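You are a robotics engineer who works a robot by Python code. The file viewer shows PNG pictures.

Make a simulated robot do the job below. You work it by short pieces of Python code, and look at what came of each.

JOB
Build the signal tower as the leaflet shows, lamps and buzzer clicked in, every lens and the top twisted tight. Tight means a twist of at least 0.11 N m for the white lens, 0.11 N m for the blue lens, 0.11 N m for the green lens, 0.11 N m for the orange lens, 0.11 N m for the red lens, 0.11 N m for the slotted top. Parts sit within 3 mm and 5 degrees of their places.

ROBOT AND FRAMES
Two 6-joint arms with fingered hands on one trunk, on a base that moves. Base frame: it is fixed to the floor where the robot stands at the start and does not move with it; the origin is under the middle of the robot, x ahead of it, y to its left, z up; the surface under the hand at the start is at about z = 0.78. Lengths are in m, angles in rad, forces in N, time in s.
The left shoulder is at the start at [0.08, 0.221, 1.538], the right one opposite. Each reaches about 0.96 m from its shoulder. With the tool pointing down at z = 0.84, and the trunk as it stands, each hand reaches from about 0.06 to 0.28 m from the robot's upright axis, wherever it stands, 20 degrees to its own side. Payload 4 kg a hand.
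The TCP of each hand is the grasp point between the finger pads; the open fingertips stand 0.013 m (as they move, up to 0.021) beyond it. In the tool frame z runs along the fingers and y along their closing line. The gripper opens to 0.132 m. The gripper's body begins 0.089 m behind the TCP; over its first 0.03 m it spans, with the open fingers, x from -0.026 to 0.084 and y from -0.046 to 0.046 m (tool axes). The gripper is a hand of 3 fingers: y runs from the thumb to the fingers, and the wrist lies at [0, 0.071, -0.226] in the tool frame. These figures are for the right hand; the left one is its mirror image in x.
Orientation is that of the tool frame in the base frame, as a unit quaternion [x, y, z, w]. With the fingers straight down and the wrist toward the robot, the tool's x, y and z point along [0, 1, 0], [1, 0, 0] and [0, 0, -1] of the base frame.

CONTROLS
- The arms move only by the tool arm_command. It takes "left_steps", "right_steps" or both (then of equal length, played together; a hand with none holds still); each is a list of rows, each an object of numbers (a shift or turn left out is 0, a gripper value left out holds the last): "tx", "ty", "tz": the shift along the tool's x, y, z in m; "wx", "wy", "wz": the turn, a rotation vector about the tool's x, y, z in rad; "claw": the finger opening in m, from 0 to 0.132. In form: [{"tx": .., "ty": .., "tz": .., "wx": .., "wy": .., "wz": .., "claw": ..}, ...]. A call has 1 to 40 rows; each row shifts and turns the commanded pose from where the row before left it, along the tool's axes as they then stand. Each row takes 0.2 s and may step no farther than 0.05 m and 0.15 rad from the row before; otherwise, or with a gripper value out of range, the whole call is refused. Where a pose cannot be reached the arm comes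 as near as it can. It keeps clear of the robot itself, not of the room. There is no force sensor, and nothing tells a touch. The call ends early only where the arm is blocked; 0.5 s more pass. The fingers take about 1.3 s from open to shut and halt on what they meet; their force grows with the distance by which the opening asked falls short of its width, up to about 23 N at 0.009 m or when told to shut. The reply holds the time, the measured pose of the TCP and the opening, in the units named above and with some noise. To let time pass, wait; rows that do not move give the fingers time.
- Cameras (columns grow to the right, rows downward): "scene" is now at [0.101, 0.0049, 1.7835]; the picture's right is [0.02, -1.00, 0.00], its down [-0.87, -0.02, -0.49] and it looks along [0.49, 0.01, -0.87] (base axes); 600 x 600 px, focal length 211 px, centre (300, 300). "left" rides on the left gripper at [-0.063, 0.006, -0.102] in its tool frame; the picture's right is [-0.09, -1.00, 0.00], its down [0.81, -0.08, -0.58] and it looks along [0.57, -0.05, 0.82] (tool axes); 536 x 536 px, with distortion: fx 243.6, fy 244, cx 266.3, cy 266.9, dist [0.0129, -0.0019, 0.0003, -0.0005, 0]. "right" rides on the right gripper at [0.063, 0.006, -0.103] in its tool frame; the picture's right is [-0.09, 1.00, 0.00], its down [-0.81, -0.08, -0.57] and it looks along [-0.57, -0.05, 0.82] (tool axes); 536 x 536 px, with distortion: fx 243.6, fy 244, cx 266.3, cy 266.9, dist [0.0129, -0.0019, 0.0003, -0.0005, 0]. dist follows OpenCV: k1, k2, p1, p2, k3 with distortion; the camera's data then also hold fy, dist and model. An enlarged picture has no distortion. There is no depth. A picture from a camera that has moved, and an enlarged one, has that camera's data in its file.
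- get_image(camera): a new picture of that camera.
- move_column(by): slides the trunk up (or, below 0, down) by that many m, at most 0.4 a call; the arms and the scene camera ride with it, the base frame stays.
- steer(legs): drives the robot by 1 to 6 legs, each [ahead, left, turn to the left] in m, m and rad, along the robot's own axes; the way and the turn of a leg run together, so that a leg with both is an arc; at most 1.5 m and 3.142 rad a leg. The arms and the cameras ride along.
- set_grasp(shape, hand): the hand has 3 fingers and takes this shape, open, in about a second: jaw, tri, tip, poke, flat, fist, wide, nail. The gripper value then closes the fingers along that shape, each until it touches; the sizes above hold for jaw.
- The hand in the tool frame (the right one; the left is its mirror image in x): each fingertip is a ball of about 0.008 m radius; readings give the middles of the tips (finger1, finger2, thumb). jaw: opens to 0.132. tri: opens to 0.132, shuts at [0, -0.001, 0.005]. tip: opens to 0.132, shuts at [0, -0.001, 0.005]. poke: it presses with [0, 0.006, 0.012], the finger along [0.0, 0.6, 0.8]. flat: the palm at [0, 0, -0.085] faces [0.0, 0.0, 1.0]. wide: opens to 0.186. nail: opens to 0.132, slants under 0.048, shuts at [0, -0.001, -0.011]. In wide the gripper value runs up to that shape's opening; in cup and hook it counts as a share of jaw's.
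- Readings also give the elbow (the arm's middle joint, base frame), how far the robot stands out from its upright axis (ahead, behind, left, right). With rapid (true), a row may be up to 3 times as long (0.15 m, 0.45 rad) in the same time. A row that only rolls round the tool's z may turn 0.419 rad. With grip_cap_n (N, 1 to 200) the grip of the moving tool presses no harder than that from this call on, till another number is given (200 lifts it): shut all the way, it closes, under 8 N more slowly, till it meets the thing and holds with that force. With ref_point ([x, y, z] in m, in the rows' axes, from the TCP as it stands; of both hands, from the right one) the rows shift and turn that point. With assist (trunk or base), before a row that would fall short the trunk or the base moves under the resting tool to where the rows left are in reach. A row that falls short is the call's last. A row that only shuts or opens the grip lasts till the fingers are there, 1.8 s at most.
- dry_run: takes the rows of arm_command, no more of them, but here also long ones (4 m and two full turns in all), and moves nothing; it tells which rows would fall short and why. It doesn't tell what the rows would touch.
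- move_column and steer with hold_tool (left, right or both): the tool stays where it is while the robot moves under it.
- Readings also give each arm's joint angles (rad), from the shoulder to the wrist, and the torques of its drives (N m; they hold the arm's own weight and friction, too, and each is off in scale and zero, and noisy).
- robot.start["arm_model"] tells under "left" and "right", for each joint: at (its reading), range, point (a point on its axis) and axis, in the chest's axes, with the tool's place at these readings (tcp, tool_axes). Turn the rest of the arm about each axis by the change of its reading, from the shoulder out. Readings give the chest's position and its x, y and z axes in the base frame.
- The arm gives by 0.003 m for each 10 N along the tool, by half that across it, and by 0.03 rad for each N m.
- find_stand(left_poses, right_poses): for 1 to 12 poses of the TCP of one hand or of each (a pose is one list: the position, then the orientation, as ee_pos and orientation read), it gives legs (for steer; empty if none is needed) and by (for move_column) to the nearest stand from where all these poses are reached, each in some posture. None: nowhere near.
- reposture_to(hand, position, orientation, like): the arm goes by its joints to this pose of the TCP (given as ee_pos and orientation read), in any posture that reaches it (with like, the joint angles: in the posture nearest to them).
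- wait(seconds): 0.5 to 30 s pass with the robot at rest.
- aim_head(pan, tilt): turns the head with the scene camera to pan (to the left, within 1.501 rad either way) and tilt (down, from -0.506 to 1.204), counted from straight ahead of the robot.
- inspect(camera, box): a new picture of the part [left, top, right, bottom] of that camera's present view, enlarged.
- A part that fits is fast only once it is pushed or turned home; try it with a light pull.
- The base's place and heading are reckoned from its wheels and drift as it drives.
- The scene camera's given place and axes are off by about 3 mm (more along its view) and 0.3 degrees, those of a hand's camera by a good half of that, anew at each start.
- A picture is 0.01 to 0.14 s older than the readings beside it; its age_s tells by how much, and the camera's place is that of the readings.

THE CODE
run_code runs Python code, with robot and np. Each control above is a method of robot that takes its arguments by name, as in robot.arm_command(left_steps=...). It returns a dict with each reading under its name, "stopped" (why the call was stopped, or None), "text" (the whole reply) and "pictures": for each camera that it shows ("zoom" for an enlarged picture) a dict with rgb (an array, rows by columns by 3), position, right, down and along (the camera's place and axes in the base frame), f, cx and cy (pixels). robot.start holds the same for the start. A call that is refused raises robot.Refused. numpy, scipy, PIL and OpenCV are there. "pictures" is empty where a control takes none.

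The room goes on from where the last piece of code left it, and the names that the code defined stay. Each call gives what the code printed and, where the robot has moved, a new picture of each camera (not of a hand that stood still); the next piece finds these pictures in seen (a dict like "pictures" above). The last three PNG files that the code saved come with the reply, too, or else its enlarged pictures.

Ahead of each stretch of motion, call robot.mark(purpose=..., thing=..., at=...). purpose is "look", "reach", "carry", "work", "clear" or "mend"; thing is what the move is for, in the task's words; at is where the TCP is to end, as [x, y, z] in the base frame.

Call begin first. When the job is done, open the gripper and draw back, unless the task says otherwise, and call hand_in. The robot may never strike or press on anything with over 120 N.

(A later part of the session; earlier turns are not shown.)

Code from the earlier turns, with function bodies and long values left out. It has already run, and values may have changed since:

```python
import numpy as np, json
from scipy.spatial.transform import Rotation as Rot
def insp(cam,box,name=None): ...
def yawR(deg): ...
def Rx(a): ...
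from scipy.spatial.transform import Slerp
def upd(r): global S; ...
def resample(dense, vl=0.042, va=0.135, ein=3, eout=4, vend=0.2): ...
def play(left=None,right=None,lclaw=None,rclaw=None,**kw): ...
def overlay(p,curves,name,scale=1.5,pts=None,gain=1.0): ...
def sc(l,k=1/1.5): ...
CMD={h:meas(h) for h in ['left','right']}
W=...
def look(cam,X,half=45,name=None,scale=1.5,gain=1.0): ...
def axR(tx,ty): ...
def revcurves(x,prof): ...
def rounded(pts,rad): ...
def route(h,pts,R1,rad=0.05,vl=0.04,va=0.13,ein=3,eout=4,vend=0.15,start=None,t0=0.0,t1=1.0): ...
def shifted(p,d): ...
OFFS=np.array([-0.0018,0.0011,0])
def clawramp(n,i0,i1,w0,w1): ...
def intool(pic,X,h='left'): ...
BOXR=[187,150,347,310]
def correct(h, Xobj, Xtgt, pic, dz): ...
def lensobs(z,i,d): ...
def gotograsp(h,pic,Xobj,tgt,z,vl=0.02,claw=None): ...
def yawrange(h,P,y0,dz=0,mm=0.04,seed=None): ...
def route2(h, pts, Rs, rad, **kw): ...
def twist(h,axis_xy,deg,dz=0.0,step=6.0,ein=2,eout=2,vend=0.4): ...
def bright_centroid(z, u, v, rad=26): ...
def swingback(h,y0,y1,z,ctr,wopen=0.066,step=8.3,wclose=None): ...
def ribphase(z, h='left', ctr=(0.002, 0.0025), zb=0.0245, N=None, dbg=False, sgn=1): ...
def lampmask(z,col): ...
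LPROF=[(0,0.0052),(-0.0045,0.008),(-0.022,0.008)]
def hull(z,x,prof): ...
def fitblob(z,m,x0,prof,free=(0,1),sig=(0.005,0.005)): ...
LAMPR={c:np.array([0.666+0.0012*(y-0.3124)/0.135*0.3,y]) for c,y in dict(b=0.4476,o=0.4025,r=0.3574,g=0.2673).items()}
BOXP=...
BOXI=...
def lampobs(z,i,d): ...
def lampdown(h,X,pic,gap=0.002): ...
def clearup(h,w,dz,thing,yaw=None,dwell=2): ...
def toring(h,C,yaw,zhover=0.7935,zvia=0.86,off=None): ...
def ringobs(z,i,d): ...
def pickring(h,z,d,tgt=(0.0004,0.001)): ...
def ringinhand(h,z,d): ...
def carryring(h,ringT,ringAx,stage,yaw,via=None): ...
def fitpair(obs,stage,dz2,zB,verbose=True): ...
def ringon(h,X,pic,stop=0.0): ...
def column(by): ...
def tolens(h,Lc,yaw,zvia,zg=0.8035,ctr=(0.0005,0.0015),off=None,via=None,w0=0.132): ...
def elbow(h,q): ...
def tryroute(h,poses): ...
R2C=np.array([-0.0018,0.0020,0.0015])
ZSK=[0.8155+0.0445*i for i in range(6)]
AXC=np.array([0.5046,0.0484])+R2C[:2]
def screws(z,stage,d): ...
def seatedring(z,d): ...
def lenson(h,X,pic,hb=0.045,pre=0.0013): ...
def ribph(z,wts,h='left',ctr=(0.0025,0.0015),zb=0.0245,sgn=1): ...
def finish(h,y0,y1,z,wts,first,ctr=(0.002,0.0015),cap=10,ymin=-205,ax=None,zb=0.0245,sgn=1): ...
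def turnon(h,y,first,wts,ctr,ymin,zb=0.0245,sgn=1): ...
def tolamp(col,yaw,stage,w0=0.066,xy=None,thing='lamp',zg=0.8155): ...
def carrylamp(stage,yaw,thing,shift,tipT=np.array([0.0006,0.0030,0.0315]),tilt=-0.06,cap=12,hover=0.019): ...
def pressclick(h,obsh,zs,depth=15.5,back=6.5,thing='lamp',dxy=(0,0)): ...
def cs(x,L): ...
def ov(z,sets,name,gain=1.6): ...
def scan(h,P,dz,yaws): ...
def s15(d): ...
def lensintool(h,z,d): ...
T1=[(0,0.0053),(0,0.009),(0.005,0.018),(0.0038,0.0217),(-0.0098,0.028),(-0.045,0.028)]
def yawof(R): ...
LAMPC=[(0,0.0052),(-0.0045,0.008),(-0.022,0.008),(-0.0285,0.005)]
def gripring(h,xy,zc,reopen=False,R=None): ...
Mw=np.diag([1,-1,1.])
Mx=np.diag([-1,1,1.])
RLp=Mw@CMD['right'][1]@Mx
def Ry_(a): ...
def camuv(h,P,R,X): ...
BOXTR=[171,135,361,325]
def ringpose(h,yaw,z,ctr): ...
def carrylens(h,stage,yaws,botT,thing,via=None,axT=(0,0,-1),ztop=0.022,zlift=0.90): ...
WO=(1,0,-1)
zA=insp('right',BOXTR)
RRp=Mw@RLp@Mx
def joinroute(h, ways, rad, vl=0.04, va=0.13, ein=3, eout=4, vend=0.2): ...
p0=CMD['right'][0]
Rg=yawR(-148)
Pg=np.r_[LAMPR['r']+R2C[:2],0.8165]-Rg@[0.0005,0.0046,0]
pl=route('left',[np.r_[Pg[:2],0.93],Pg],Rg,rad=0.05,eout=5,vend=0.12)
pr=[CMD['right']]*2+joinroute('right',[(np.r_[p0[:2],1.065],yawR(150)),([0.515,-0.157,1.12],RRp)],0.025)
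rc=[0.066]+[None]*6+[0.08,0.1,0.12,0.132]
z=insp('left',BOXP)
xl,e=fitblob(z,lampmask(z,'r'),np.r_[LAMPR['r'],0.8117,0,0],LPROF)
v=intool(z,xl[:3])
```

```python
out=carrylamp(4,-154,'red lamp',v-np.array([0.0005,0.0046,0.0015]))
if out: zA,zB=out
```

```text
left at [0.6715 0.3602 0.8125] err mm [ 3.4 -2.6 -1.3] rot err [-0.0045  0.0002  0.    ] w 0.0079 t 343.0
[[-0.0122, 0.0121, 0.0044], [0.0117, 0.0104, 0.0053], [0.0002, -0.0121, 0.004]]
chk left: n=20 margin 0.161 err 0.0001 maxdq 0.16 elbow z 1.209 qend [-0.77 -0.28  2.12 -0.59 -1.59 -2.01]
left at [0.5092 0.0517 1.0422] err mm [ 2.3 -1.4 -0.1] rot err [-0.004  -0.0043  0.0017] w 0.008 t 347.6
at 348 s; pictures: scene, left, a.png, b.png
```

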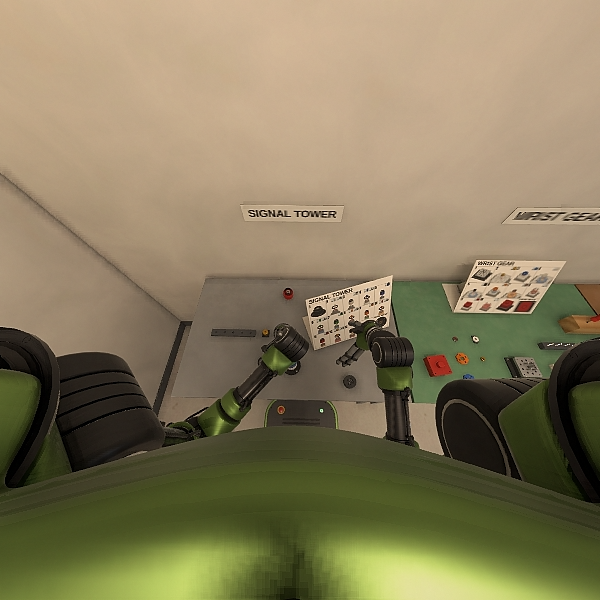

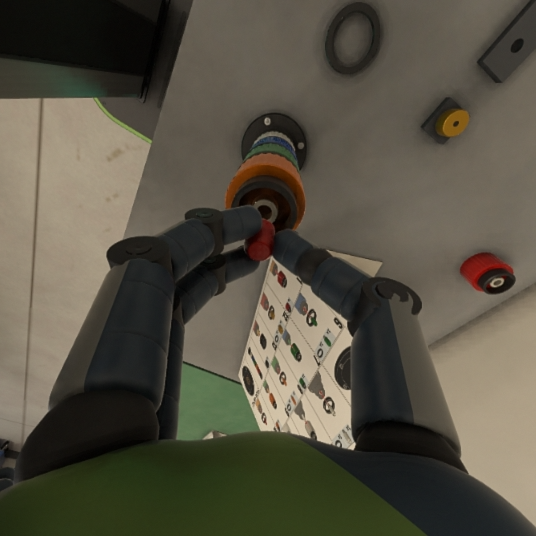

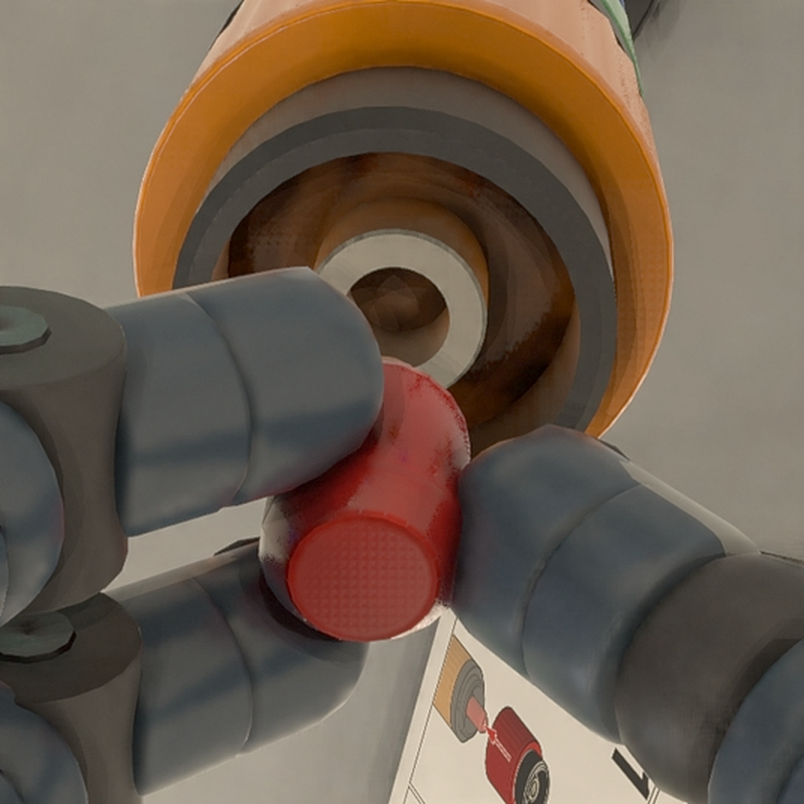

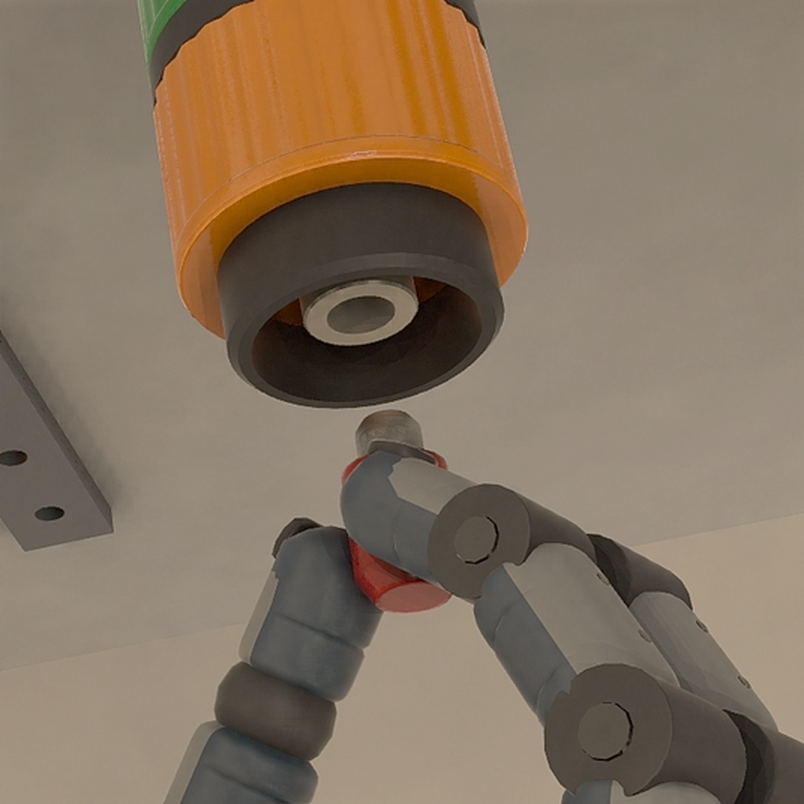

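```python
obs=lensobs(zA,0,dict(hole=[(449,318),(396,267),(350,291),(425,362)],sock=[(488,315),(398,229),(319,268)],rimin=[(580,310),(390,152),(213,275)],rimout=[(173,285),(617,320),(390,106)],neckb=[(385,67)],sh=[(135,235),(674,255)]))
obs+=lampobs(zA,1,dict(top=[(290,578),(435,578),(362,517),(362,639)],cyl=[(260,545),(468,540)],bot=[(470,440),(392,357)]))
obs+=lensobs(zB,0,dict(hole=[(327,317),(395,311),(361,296),(361,334)],sock=[(304,318),(418,308),(361,346)],rimout=[(226,342),(505,312),(365,252),(360,408)],neckb=[(365,183)],sh=[(177,278),(528,232)]))
obs+=lampobs(zB,1,dict(stem=[(356,436),(422,430),(389,410)],bot=[(447,466),(342,478)],top=[(412,612)],cyl=[(353,572)]))
Xf,sh=fitpair(obs,4,0.05,zB)
tip=Xf[1][:3]-0.0305*axR(*Xf[1][3:])[:,2]-Xf[0][:3]; print('tip',tip*1000)
if np.linalg.norm(tip[:2])<0.004 and np.linalg.norm(Xf[1][3:])<0.09:
    lampdown('left',Xf,zA)
    zA=insp('left',BOXI); overlay(zA,[],'a.png',gain=1.4); zB=look('right',np.r_[AXC,ZSK[4]+0.005],45,'b.png',gain=1.5)
```

```text
(0, 0, 0.0053) [-0.5  0.1 -0.   0.4]
(0, 0, 0.009) [0.5 0.6 0.2]
(0, 0.005, 0.018) [ 0.7 -0.3  0.4]
(0, 0.0038, 0.0217) [-0.3 -1.3 -0.2]
(0, -0.009, 0.0217) [0.4]
(0, -0.0098, 0.028) [-0.4 -0.6]
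(1, 0, 0.0052) [1.2 1.6 1.1 0.6]
(1, -0.0045, 0.008) [-0.2 -1.1]
(1, -0.022, 0.008) [ 1.5 -0.7]
(0, 0, 0.0053) [-0.   0.3 -0.5  1.1]
(0, 0, 0.009) [-0.3 -0.3  0.7]
(0, 0.0038, 0.0217) [ 0.3 -0.7  1.5  1.2]
(0, -0.009, 0.0217) [1.4]
(0, -0.0098, 0.028) [-0.6 -1.1]
(1, -0.0285, 0.005) [-0.2  1.4  1.4]
(1, -0.022, 0.008) [0.7 0.1]
(1, 0, 0.0052) [-0.1]
(1, -0.0045, 0.008) [0.7]
rms 0.8 shift [-0.0018 -0.0013 -0.0053]
[[ 0.5047  0.0489  0.9897 -0.0009 -0.0027]
 [ 0.5052  0.0495  1.0395  0.0385  0.0097]] offset mm [ 0.462   0.5672 49.7567]
tip [-0.711   0.2722 19.2807]
move [ -0.4928  -0.575  -17.1026]
left at [0.5071 0.0509 1.0253] err mm [ 0.7 -1.6  0.1] rot err [-0.0044 -0.     -0.0027] w 0.008 t 348.9
at 349 s; pictures: scene, left, a.png, b.png
```

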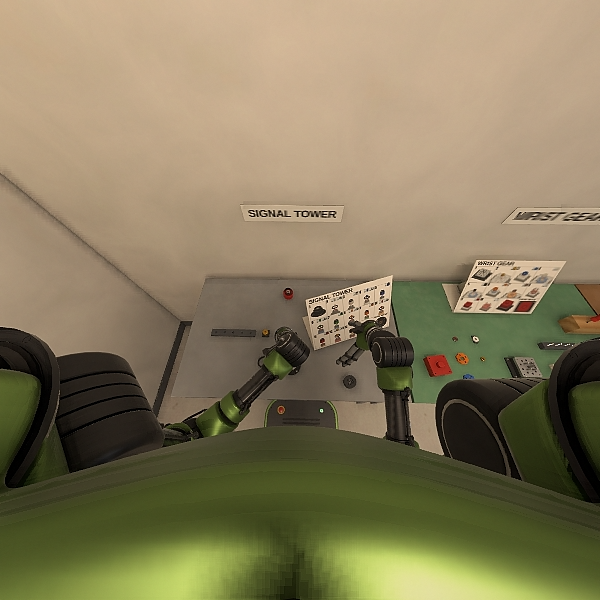

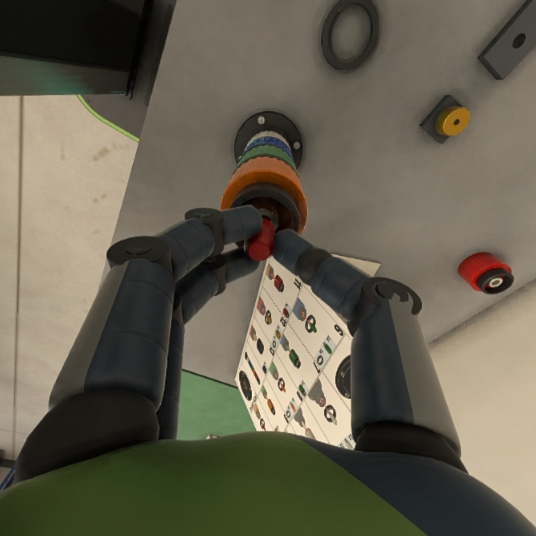

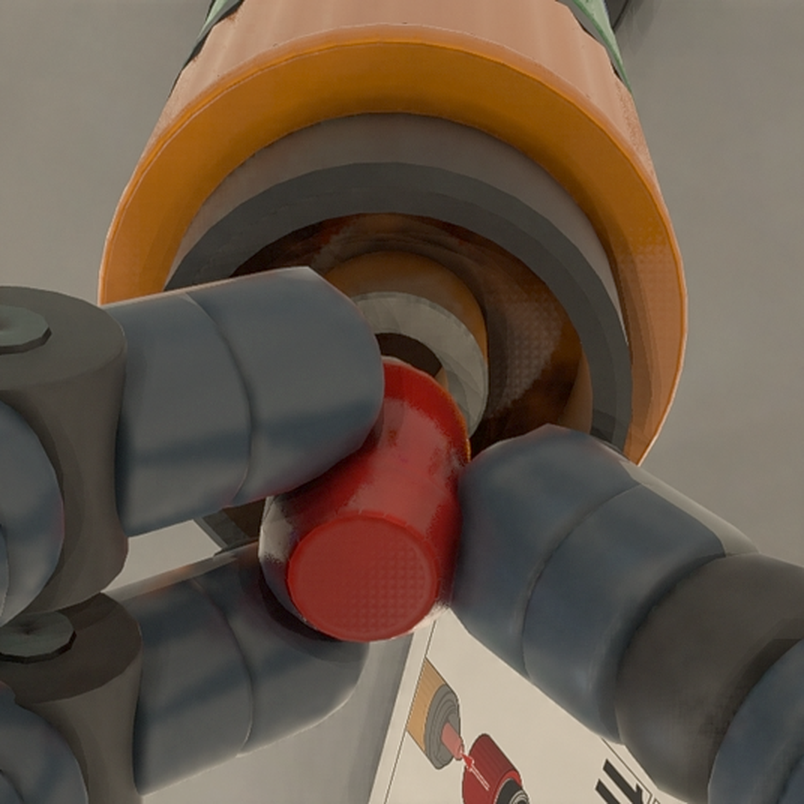

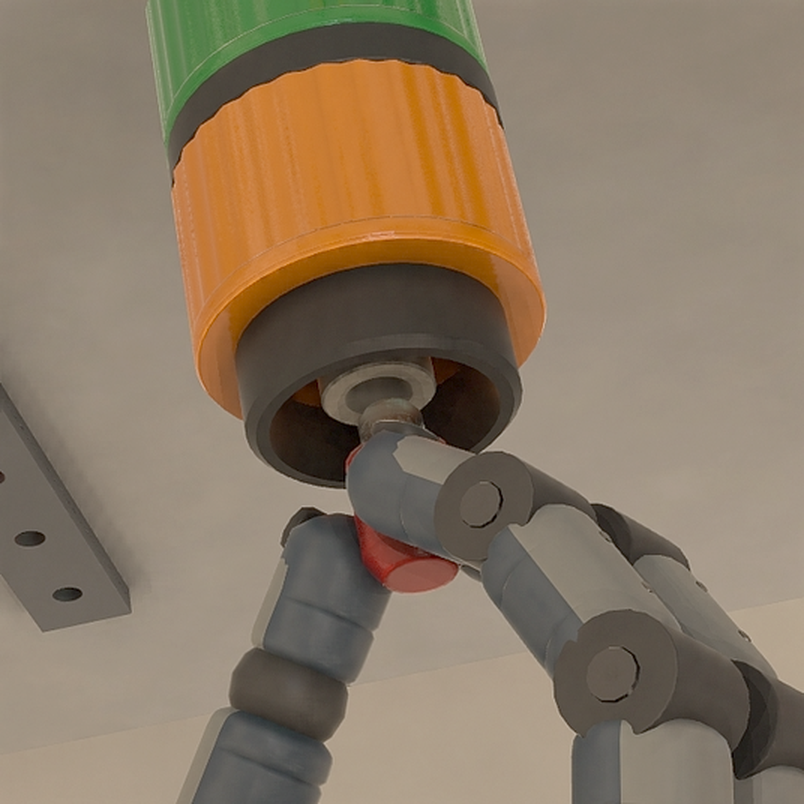

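```python
obs=lensobs(zA,0,dict(sock=[(489,385),(392,291)],rimin=[(593,390),(388,212)],rimout=[(632,390),(388,162)],neckb=[(388,113)],sh=[(101,290),(688,320)],hole=[(390,333),(443,368)]))
obs+=lampobs(zA,1,dict(top=[(290,578),(435,578),(362,517),(362,639)],cyl=[(260,545),(468,540)],bot=[(470,440),(392,357)]))
obs+=lensobs(zB,0,dict(hole=[(345,399),(412,393),(378,377)],sock=[(321,400),(436,388),(378,361)],rimout=[(245,425),(522,392),(383,334)],neckb=[(383,263)],sh=[(195,358),(547,312)]))
obs+=lampobs(zB,1,dict(stem=[(359,424),(423,418),(391,398)],bot=[(346,465)],top=[(420,593)],cyl=[(360,553)]))
Xf,sh=fitpair(obs,4,0.033,zB)
tip=Xf[1][:3]-0.0305*axR(*Xf[1][3:])[:,2]-Xf[0][:3]; print('tip',tip*1000)
ov(shifted(zB,sh),[(cs(Xf[0],T1),'yellow'),(cs(Xf[1],LAMPC),'red')],'b.png')
```

```text
(0, 0, 0.009) [0.2 0.9]
(0, 0.005, 0.018) [ 0.8 -0.3]
(0, 0.0038, 0.0217) [-1.  -0.2]
(0, -0.009, 0.0217) [0.6]
(0, -0.0098, 0.028) [-0.7 -0.2]
(0, 0, 0.0053) [-0.7 -0.7]
(1, 0, 0.0052) [1.3 1.5 1.1 0.6]
(1, -0.0045, 0.008) [-0.1 -1.1]
(1, -0.022, 0.008) [ 1.3 -0.5]
(0, 0, 0.0053) [-0.   0.3 -1.6]
(0, 0, 0.009) [ 0.2 -0.   0.2]
(0, 0.0038, 0.0217) [-0.5 -1.  -0.1]
(0, -0.009, 0.0217) [1.1]
(0, -0.0098, 0.028) [-0.4 -0.1]
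(1, -0.0285, 0.005) [-0.6  1.2  1.4]
(1, -0.022, 0.008) [0.2]
(1, 0, 0.0052) [0.9]
(1, -0.0045, 0.008) [1.6]
rms 0.83 shift [-0.0022 -0.0026 -0.005 ]
[[ 0.5044  0.0481  0.9893 -0.0004 -0.0006]
 [ 0.5035  0.0481  1.0229  0.003   0.0032]] offset mm [-0.9242 -0.078  33.5527]
tip [-1.0144 -0.1757  3.0529]
at 349 s; pictures: b.png
```

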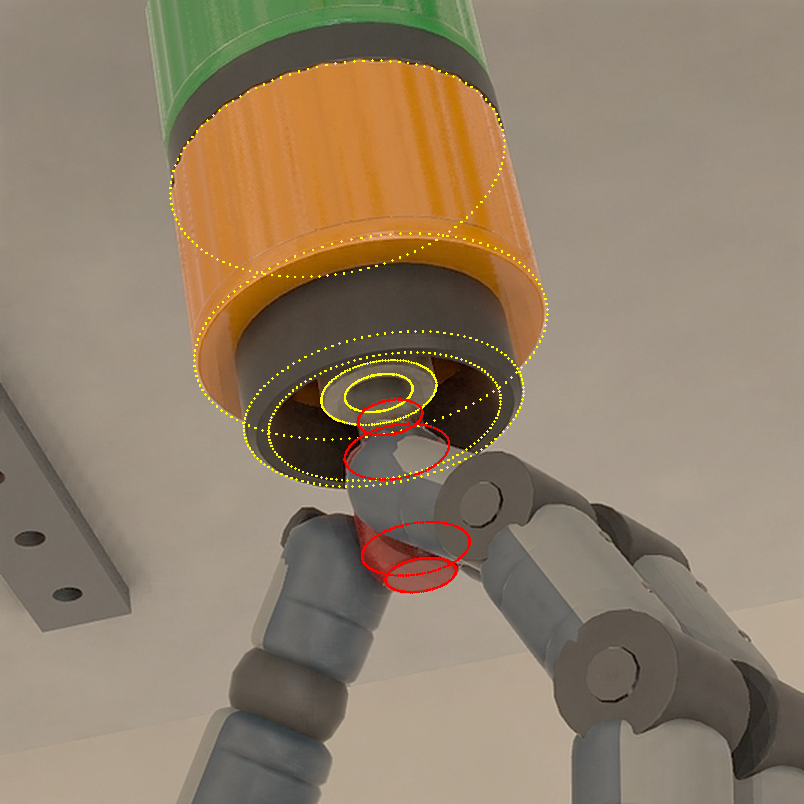

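```python
pressclick('left','right',ZSK[4],depth=16.8,thing='red lamp',dxy=(1.0,0.2))
```

```text
left at [0.5081 0.0506 1.0125] err mm [ 0.7 -2.1  4.1] rot err [-0.0055 -0.0017 -0.0026] w 0.0086 t 351.2
press [1.4, 0.77, 1.56, 5.11, -0.24, 0.51, 0.07] [[-0.0121, 0.01, 0.0038], [0.0115, 0.0087, 0.0039], [0.0009, -0.0113, 0.0031]]
left at [0.5079 0.0499 1.0123] err mm [ 0.5 -2.8 -2.6] rot err [-0.0031 -0.0055  0.0001] w 0.0081 t 352.5
pull [1.56, 2.81, 1.28, 10.15, -0.92, 0.35, -0.29]
at 352 s; pictures: scene, left, b.png, a.png
```

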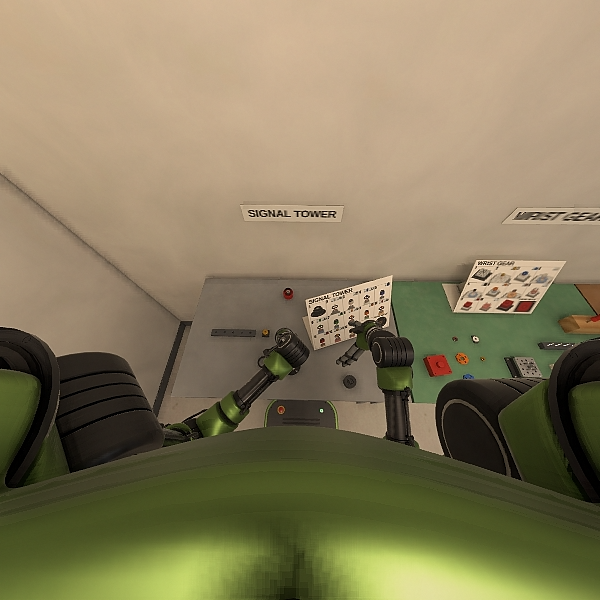

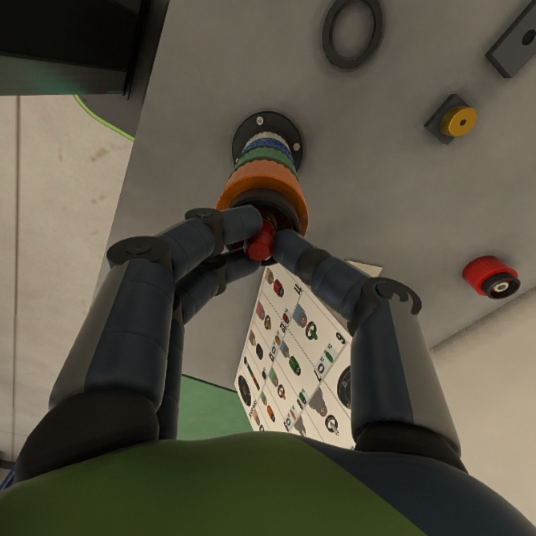

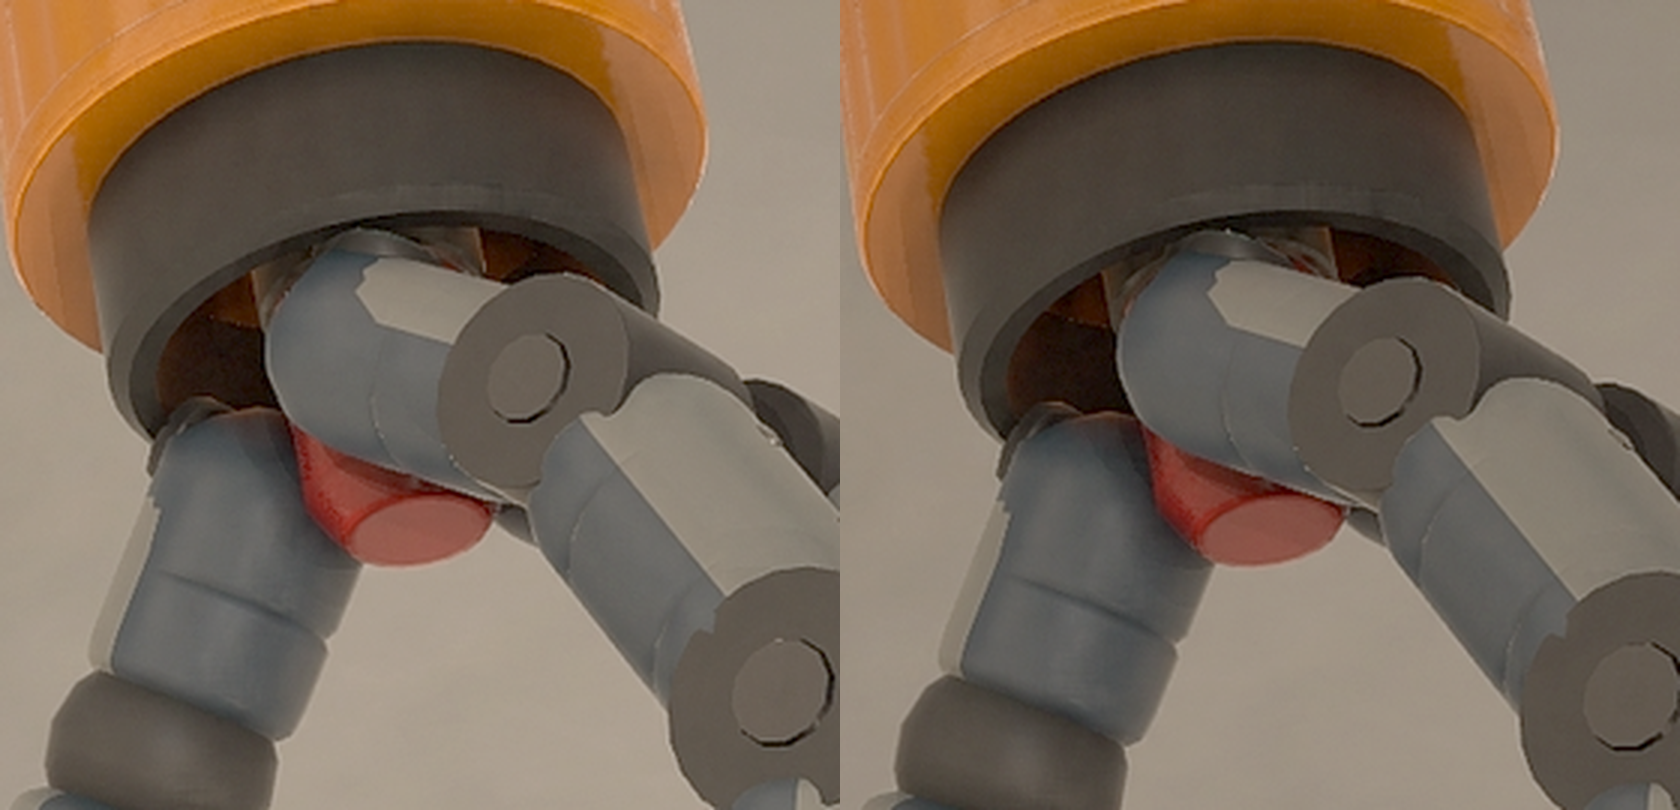

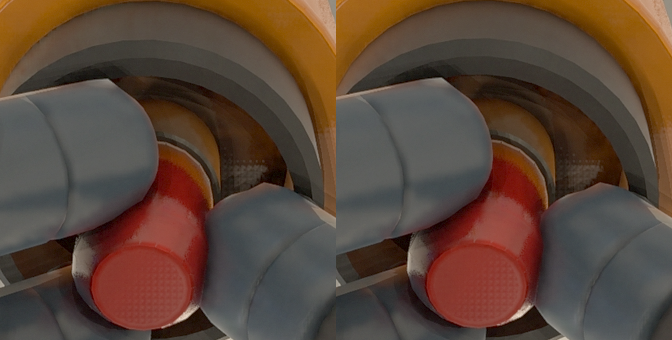

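```python
clearup('left',0.028,0.037,'red lamp',yaw=-156)
zS=look('right',np.r_[AXC,ZSK[4]+0.005],40,'b.png',gain=1.5)
upd(robot.set_grasp(shape='nail',hand='left'))
CA=W['rA']+OFFS; print(CA,CMD['left'][0])
zA=toring('left',CA,-165,zhover=0.7955,zvia=1.035)
if zA: overlay(zA,[],'a.png',gain=1.6)
```

```text
left at [0.5088 0.0506 1.0486] err mm [ 1.4 -2.1 -3.3] rot err [-0.0072 -0.0001 -0.0013] w 0.0296 t 355.1
[0.5173 0.1861 0.7837] [0.5074 0.0527 1.0519]
chk left: n=13 margin 0.337 err 0.0001 maxdq 0.17 elbow z 1.217 qend [-0.24 -0.33  1.4  -0.62 -0.54 -2.19]
left at [0.5201 0.1868 0.7936] err mm [ 3.8 -1.9 -1.9] rot err [-0.002  -0.0024 -0.0024] w 0.0521 t 359.0
[[-0.0115, 0.0335, -0.0075], [0.0119, 0.0344, -0.008], [0.0003, -0.0345, -0.0091]]
at 359 s; pictures: scene, left, b.png, a.png
```

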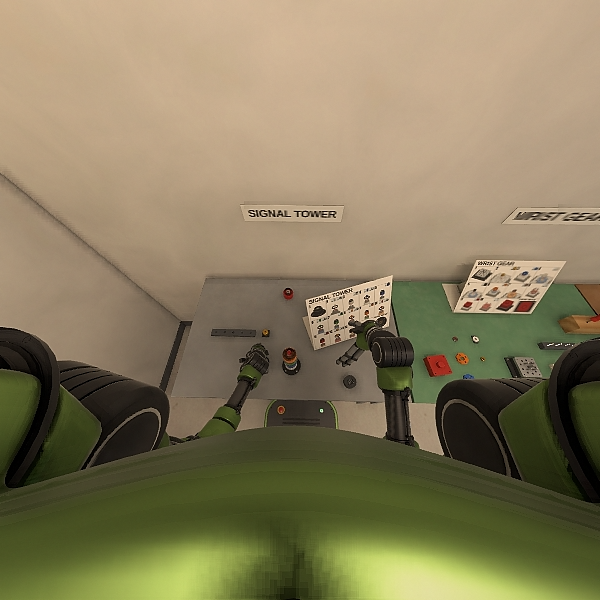

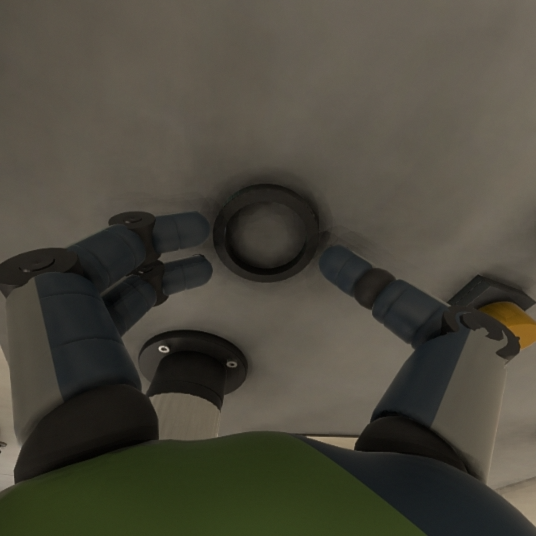

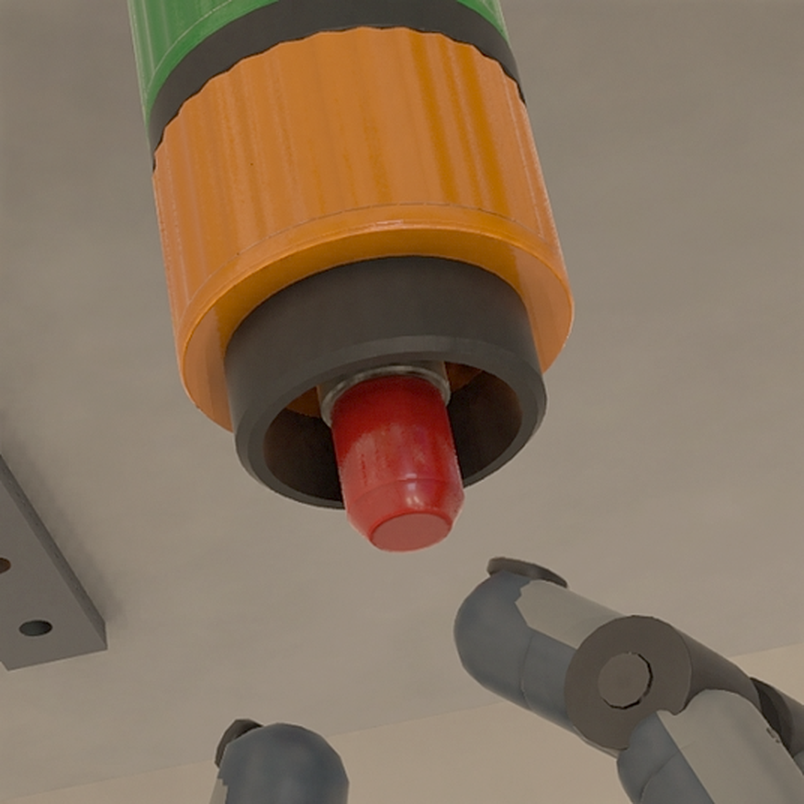

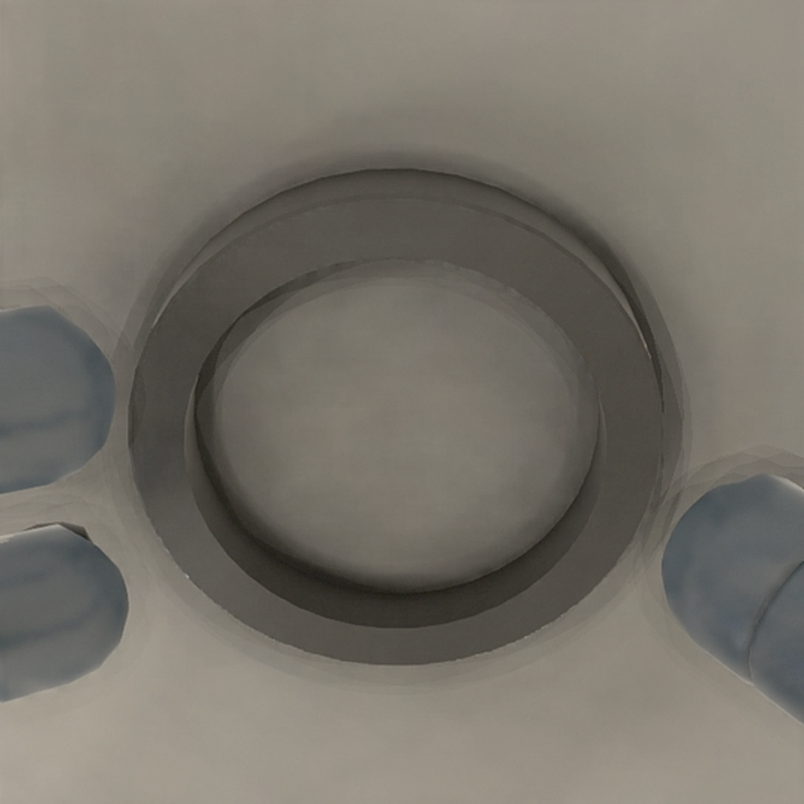

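```python
xy,zc=pickring('left',zA,dict(it=[(184,440),(606,440),(396,258),(396,628)],ot=[(128,436),(663,436),(396,665)],ob=[(396,168)]))
if 0.779<zc<0.786: zA=gripring('left',xy,zc,R=yawR(-165)@Rx(-0.025))
```

```text
rms 0.65 shift [0. 0. 0.]
[ 0.5192  0.1851  0.7827  0.0001 -0.0003] in tool [0.0004 0.0008 0.0112]
shift [ -0.0636   0.0273 -14.2349] contact z 0.7812650984867439
left at [0.5197 0.1868 0.7928] err mm [ 3.4 -1.9 -2.5] rot err [-0.0005 -0.0037 -0.0008] w 0.043 t 364.6
[[-0.0121, 0.0287, -0.0106], [0.0122, 0.03, -0.0109], [-0.0003, -0.0304, -0.0121]] [0.84, 1.23, 1.48, 8.13, -0.08, 0.44, -0.04]
at 365 s; pictures: scene, left, a.png
```

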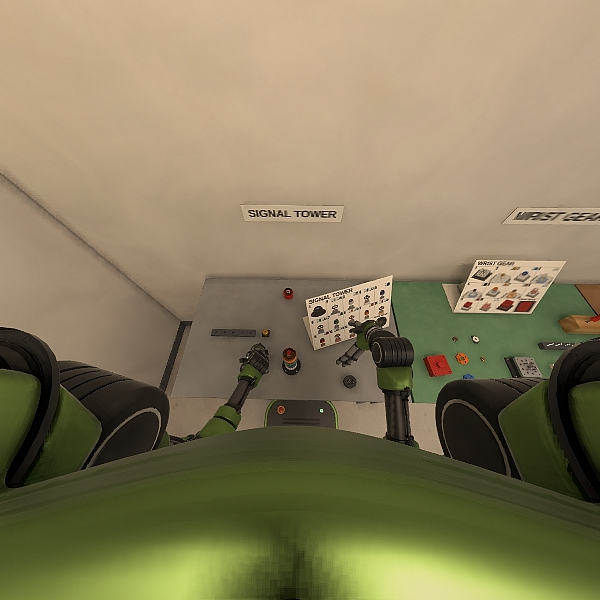

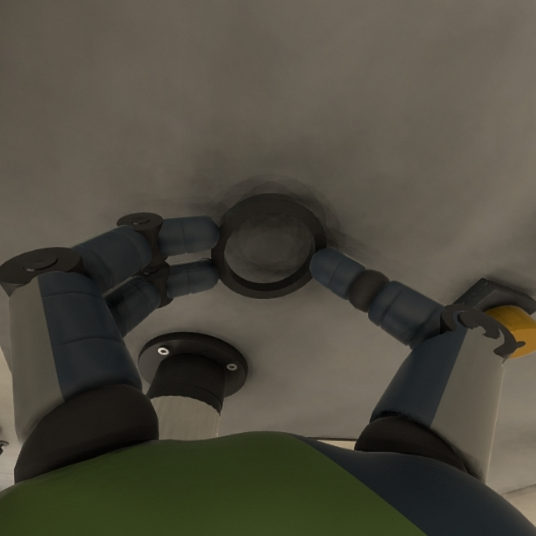

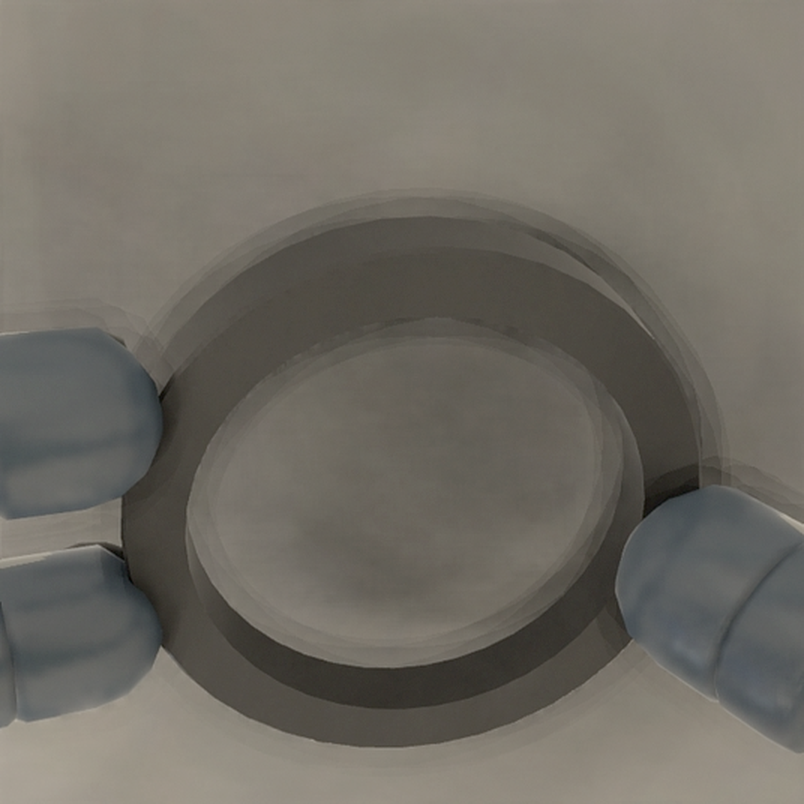

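```python
ringT,ringAx=ringinhand('left',zA,dict(it=[(186,525),(644,500),(435,317),(395,709)],ot=[(122,530),(702,470),(390,747),(440,248)],ob=[(420,216)],ib=[(390,668),(624,468)]))
print(ringT,ringAx)
robot.mark(purpose='carry',thing='ring',at=[0.504,0.05,float(ZSK[4])])
out=carryring('left',ringT,ringAx,4,-165)
if out: zA,zB=out
```

```text
rms 1.41 shift [0. 0. 0.]
[ 0.0005  0.0015  0.0023 -0.0179  0.0981]
[ 0.0005 -0.0015 -0.0023] [-0.0178 -0.0976 -0.9951]
chk left: n=16 margin 0.357 err 0.0000 maxdq 0.15 elbow z 1.219 qend [-0.9  -0.36  2.05 -0.73 -1.39 -1.96]
left at [0.5052 0.0499 1.0052] err mm [ 3.7 -0.7 -1.8] rot err [-0.0006 -0.0002 -0.0021] w 0.0428 t 368.4
[[-0.0114, 0.0304, -0.011], [0.0127, 0.0294, -0.0093], [0.0007, -0.0297, -0.0127]]
at 368 s; pictures: scene, left, a.png, b.png
```

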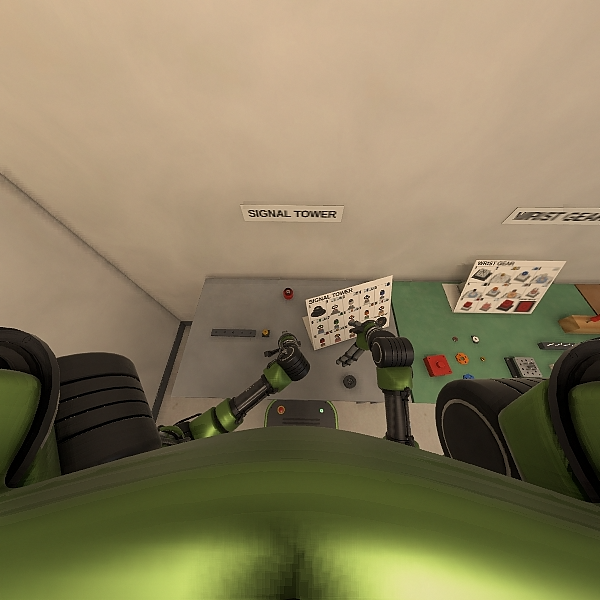

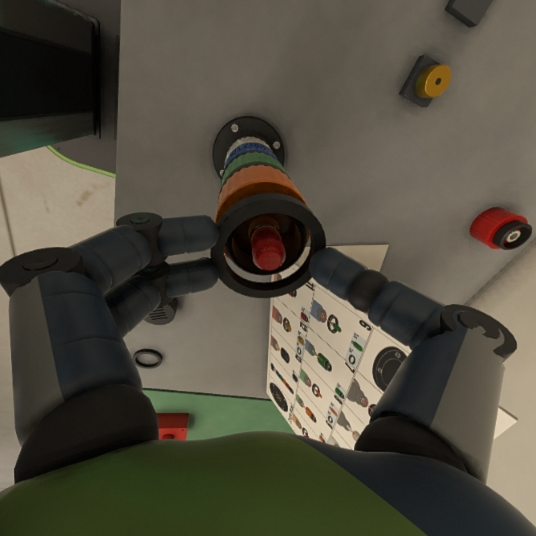

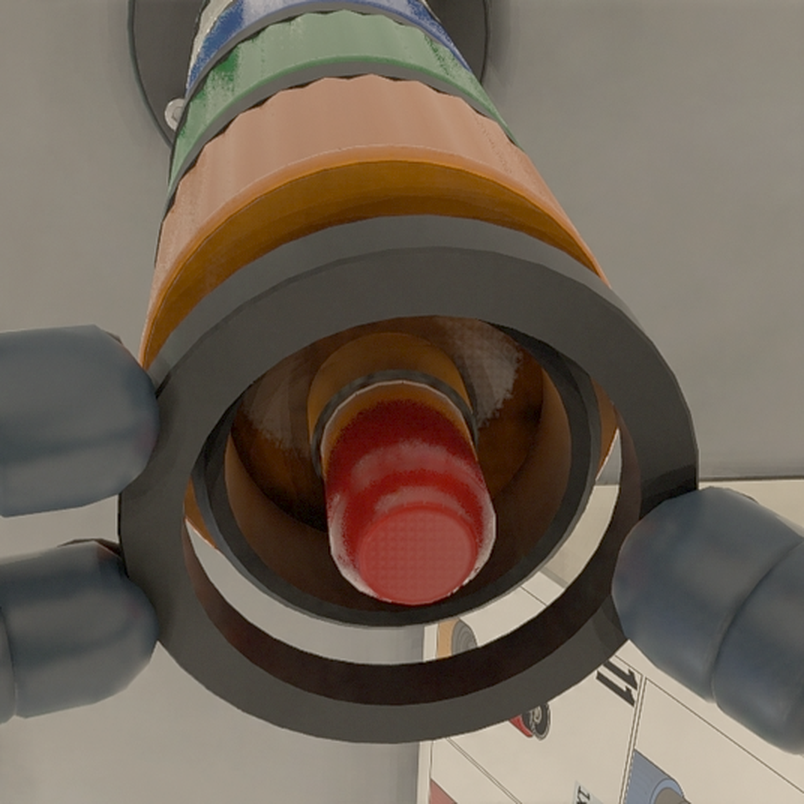

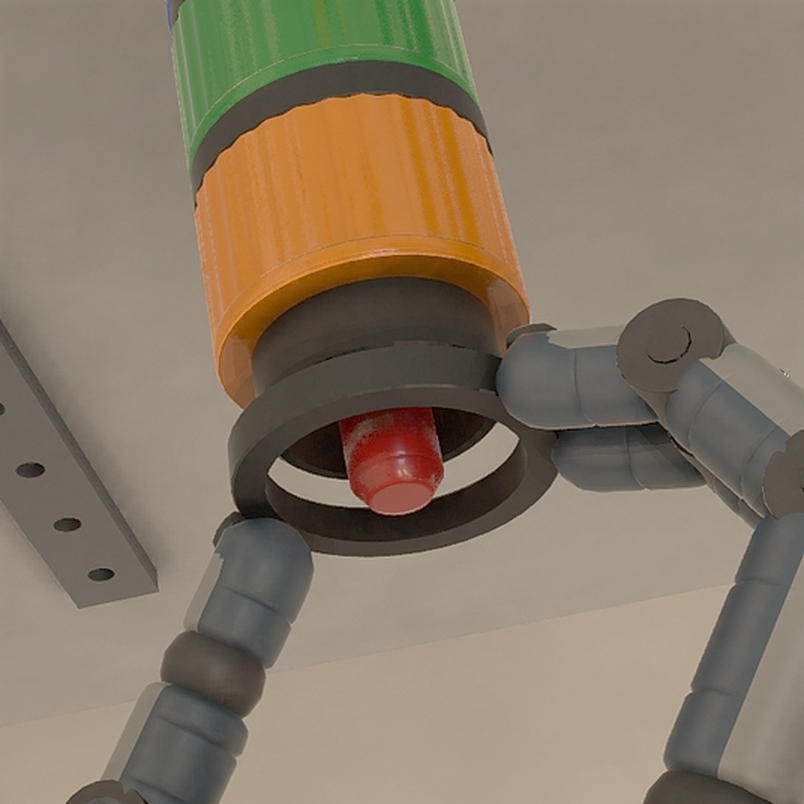

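```python
obs=lensobs(zA,0,dict(rimout=[(192,470),(400,627),(600,440)],rimin=[(225,460),(571,440)],sock=[(312,445),(478,432),(392,369)],sh=[(385,160)]))+[(zA,0,0.022,0,sc([(417,553)]))]
obs+=ringobs(zA,1,dict(it=[(183,525),(641,498),(432,316),(393,706)],ot=[(119,530),(699,468),(388,744),(438,247)],ob=[(418,215)],ib=[(388,665),(621,466)]))
obs+=lensobs(zB,0,dict(sh=[(216,370),(529,322),(385,255)],neckb=[(385,277),(252,365),(494,330)]))+[(zB,0,0.022,0,sc([(401,498)]))]
obs+=ringobs(zB,1,dict(it=[(267,480),(410,406),(385,541)],ot=[(233,492),(410,385),(385,555),(556,462)],ob=[(420,346),(228,450)],ib=[(345,508)]))
Xf,sh=fitpair(obs,4,0.017,zB)
if np.linalg.norm((Xf[1]-Xf[0])[:2])<0.003 and np.linalg.norm(Xf[1][3:])<0.05:
    ringon('left',Xf,zA)
    zA2=insp('left',BOXR); overlay(zA2,[],'a.png',gain=1.6); zB2=look('right',np.r_[AXC,ZSK[4]],50,'b.png',gain=1.6)
```

```text
(0, 0.0038, 0.0217) [-0.2  0.3 -0.1]
(0, 0.005, 0.018) [1.2 1.9]
(0, 0, 0.009) [-0.1  0.9 -0.2]
(0, -0.0098, 0.028) [-2.4]
(0, 0.022, 0) [0.3 1.6]
(1, 0, 0.0222) [-0.5 -0.4 -1.3 -0.9]
(1, -0.0004, 0.028) [ 1.1 -0.  -1.  -0.1]
(1, -0.0078, 0.028) [2.1]
(1, -0.0082, 0.0222) [3.3 0. ]
(0, -0.0098, 0.028) [ 0.2  0.2 -1. ]
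(0, -0.009, 0.0217) [ 1.7 -0.6  0.3]
(0, 0.022, 0) [-0.7  0.2]
(1, 0, 0.0222) [ 0.8 -0.1 -0.7]
(1, -0.0004, 0.028) [-0.1 -0.7 -0.4 -0.8]
(1, -0.0078, 0.028) [0.1 0.1]
(1, -0.0082, 0.0222) [2.2]
rms 1.08 shift [-0.0012 -0.0043 -0.0038]
[[ 0.5053  0.0498  0.9885 -0.0014  0.0016]
 [ 0.5055  0.0499  1.0062 -0.0051 -0.0048]] offset mm [ 0.2085  0.0848 17.7279]
move [-0.2193 -0.0949 -1.4958]
left at [0.5046 0.0487 0.9873] err mm [ 3.4 -1.9 -1.2] rot err [-0.0058 -0.0052 -0.0025] w 0.0429 t 371.0
[[-0.0114, 0.0304, -0.011], [0.0127, 0.0294, -0.0093], [0.0005, -0.0297, -0.0134]] [0.93, -0.12, 1.52, 6.94, 0.07, 0.21, -0.14]
at 371 s; pictures: scene, left, a.png, b.png
```

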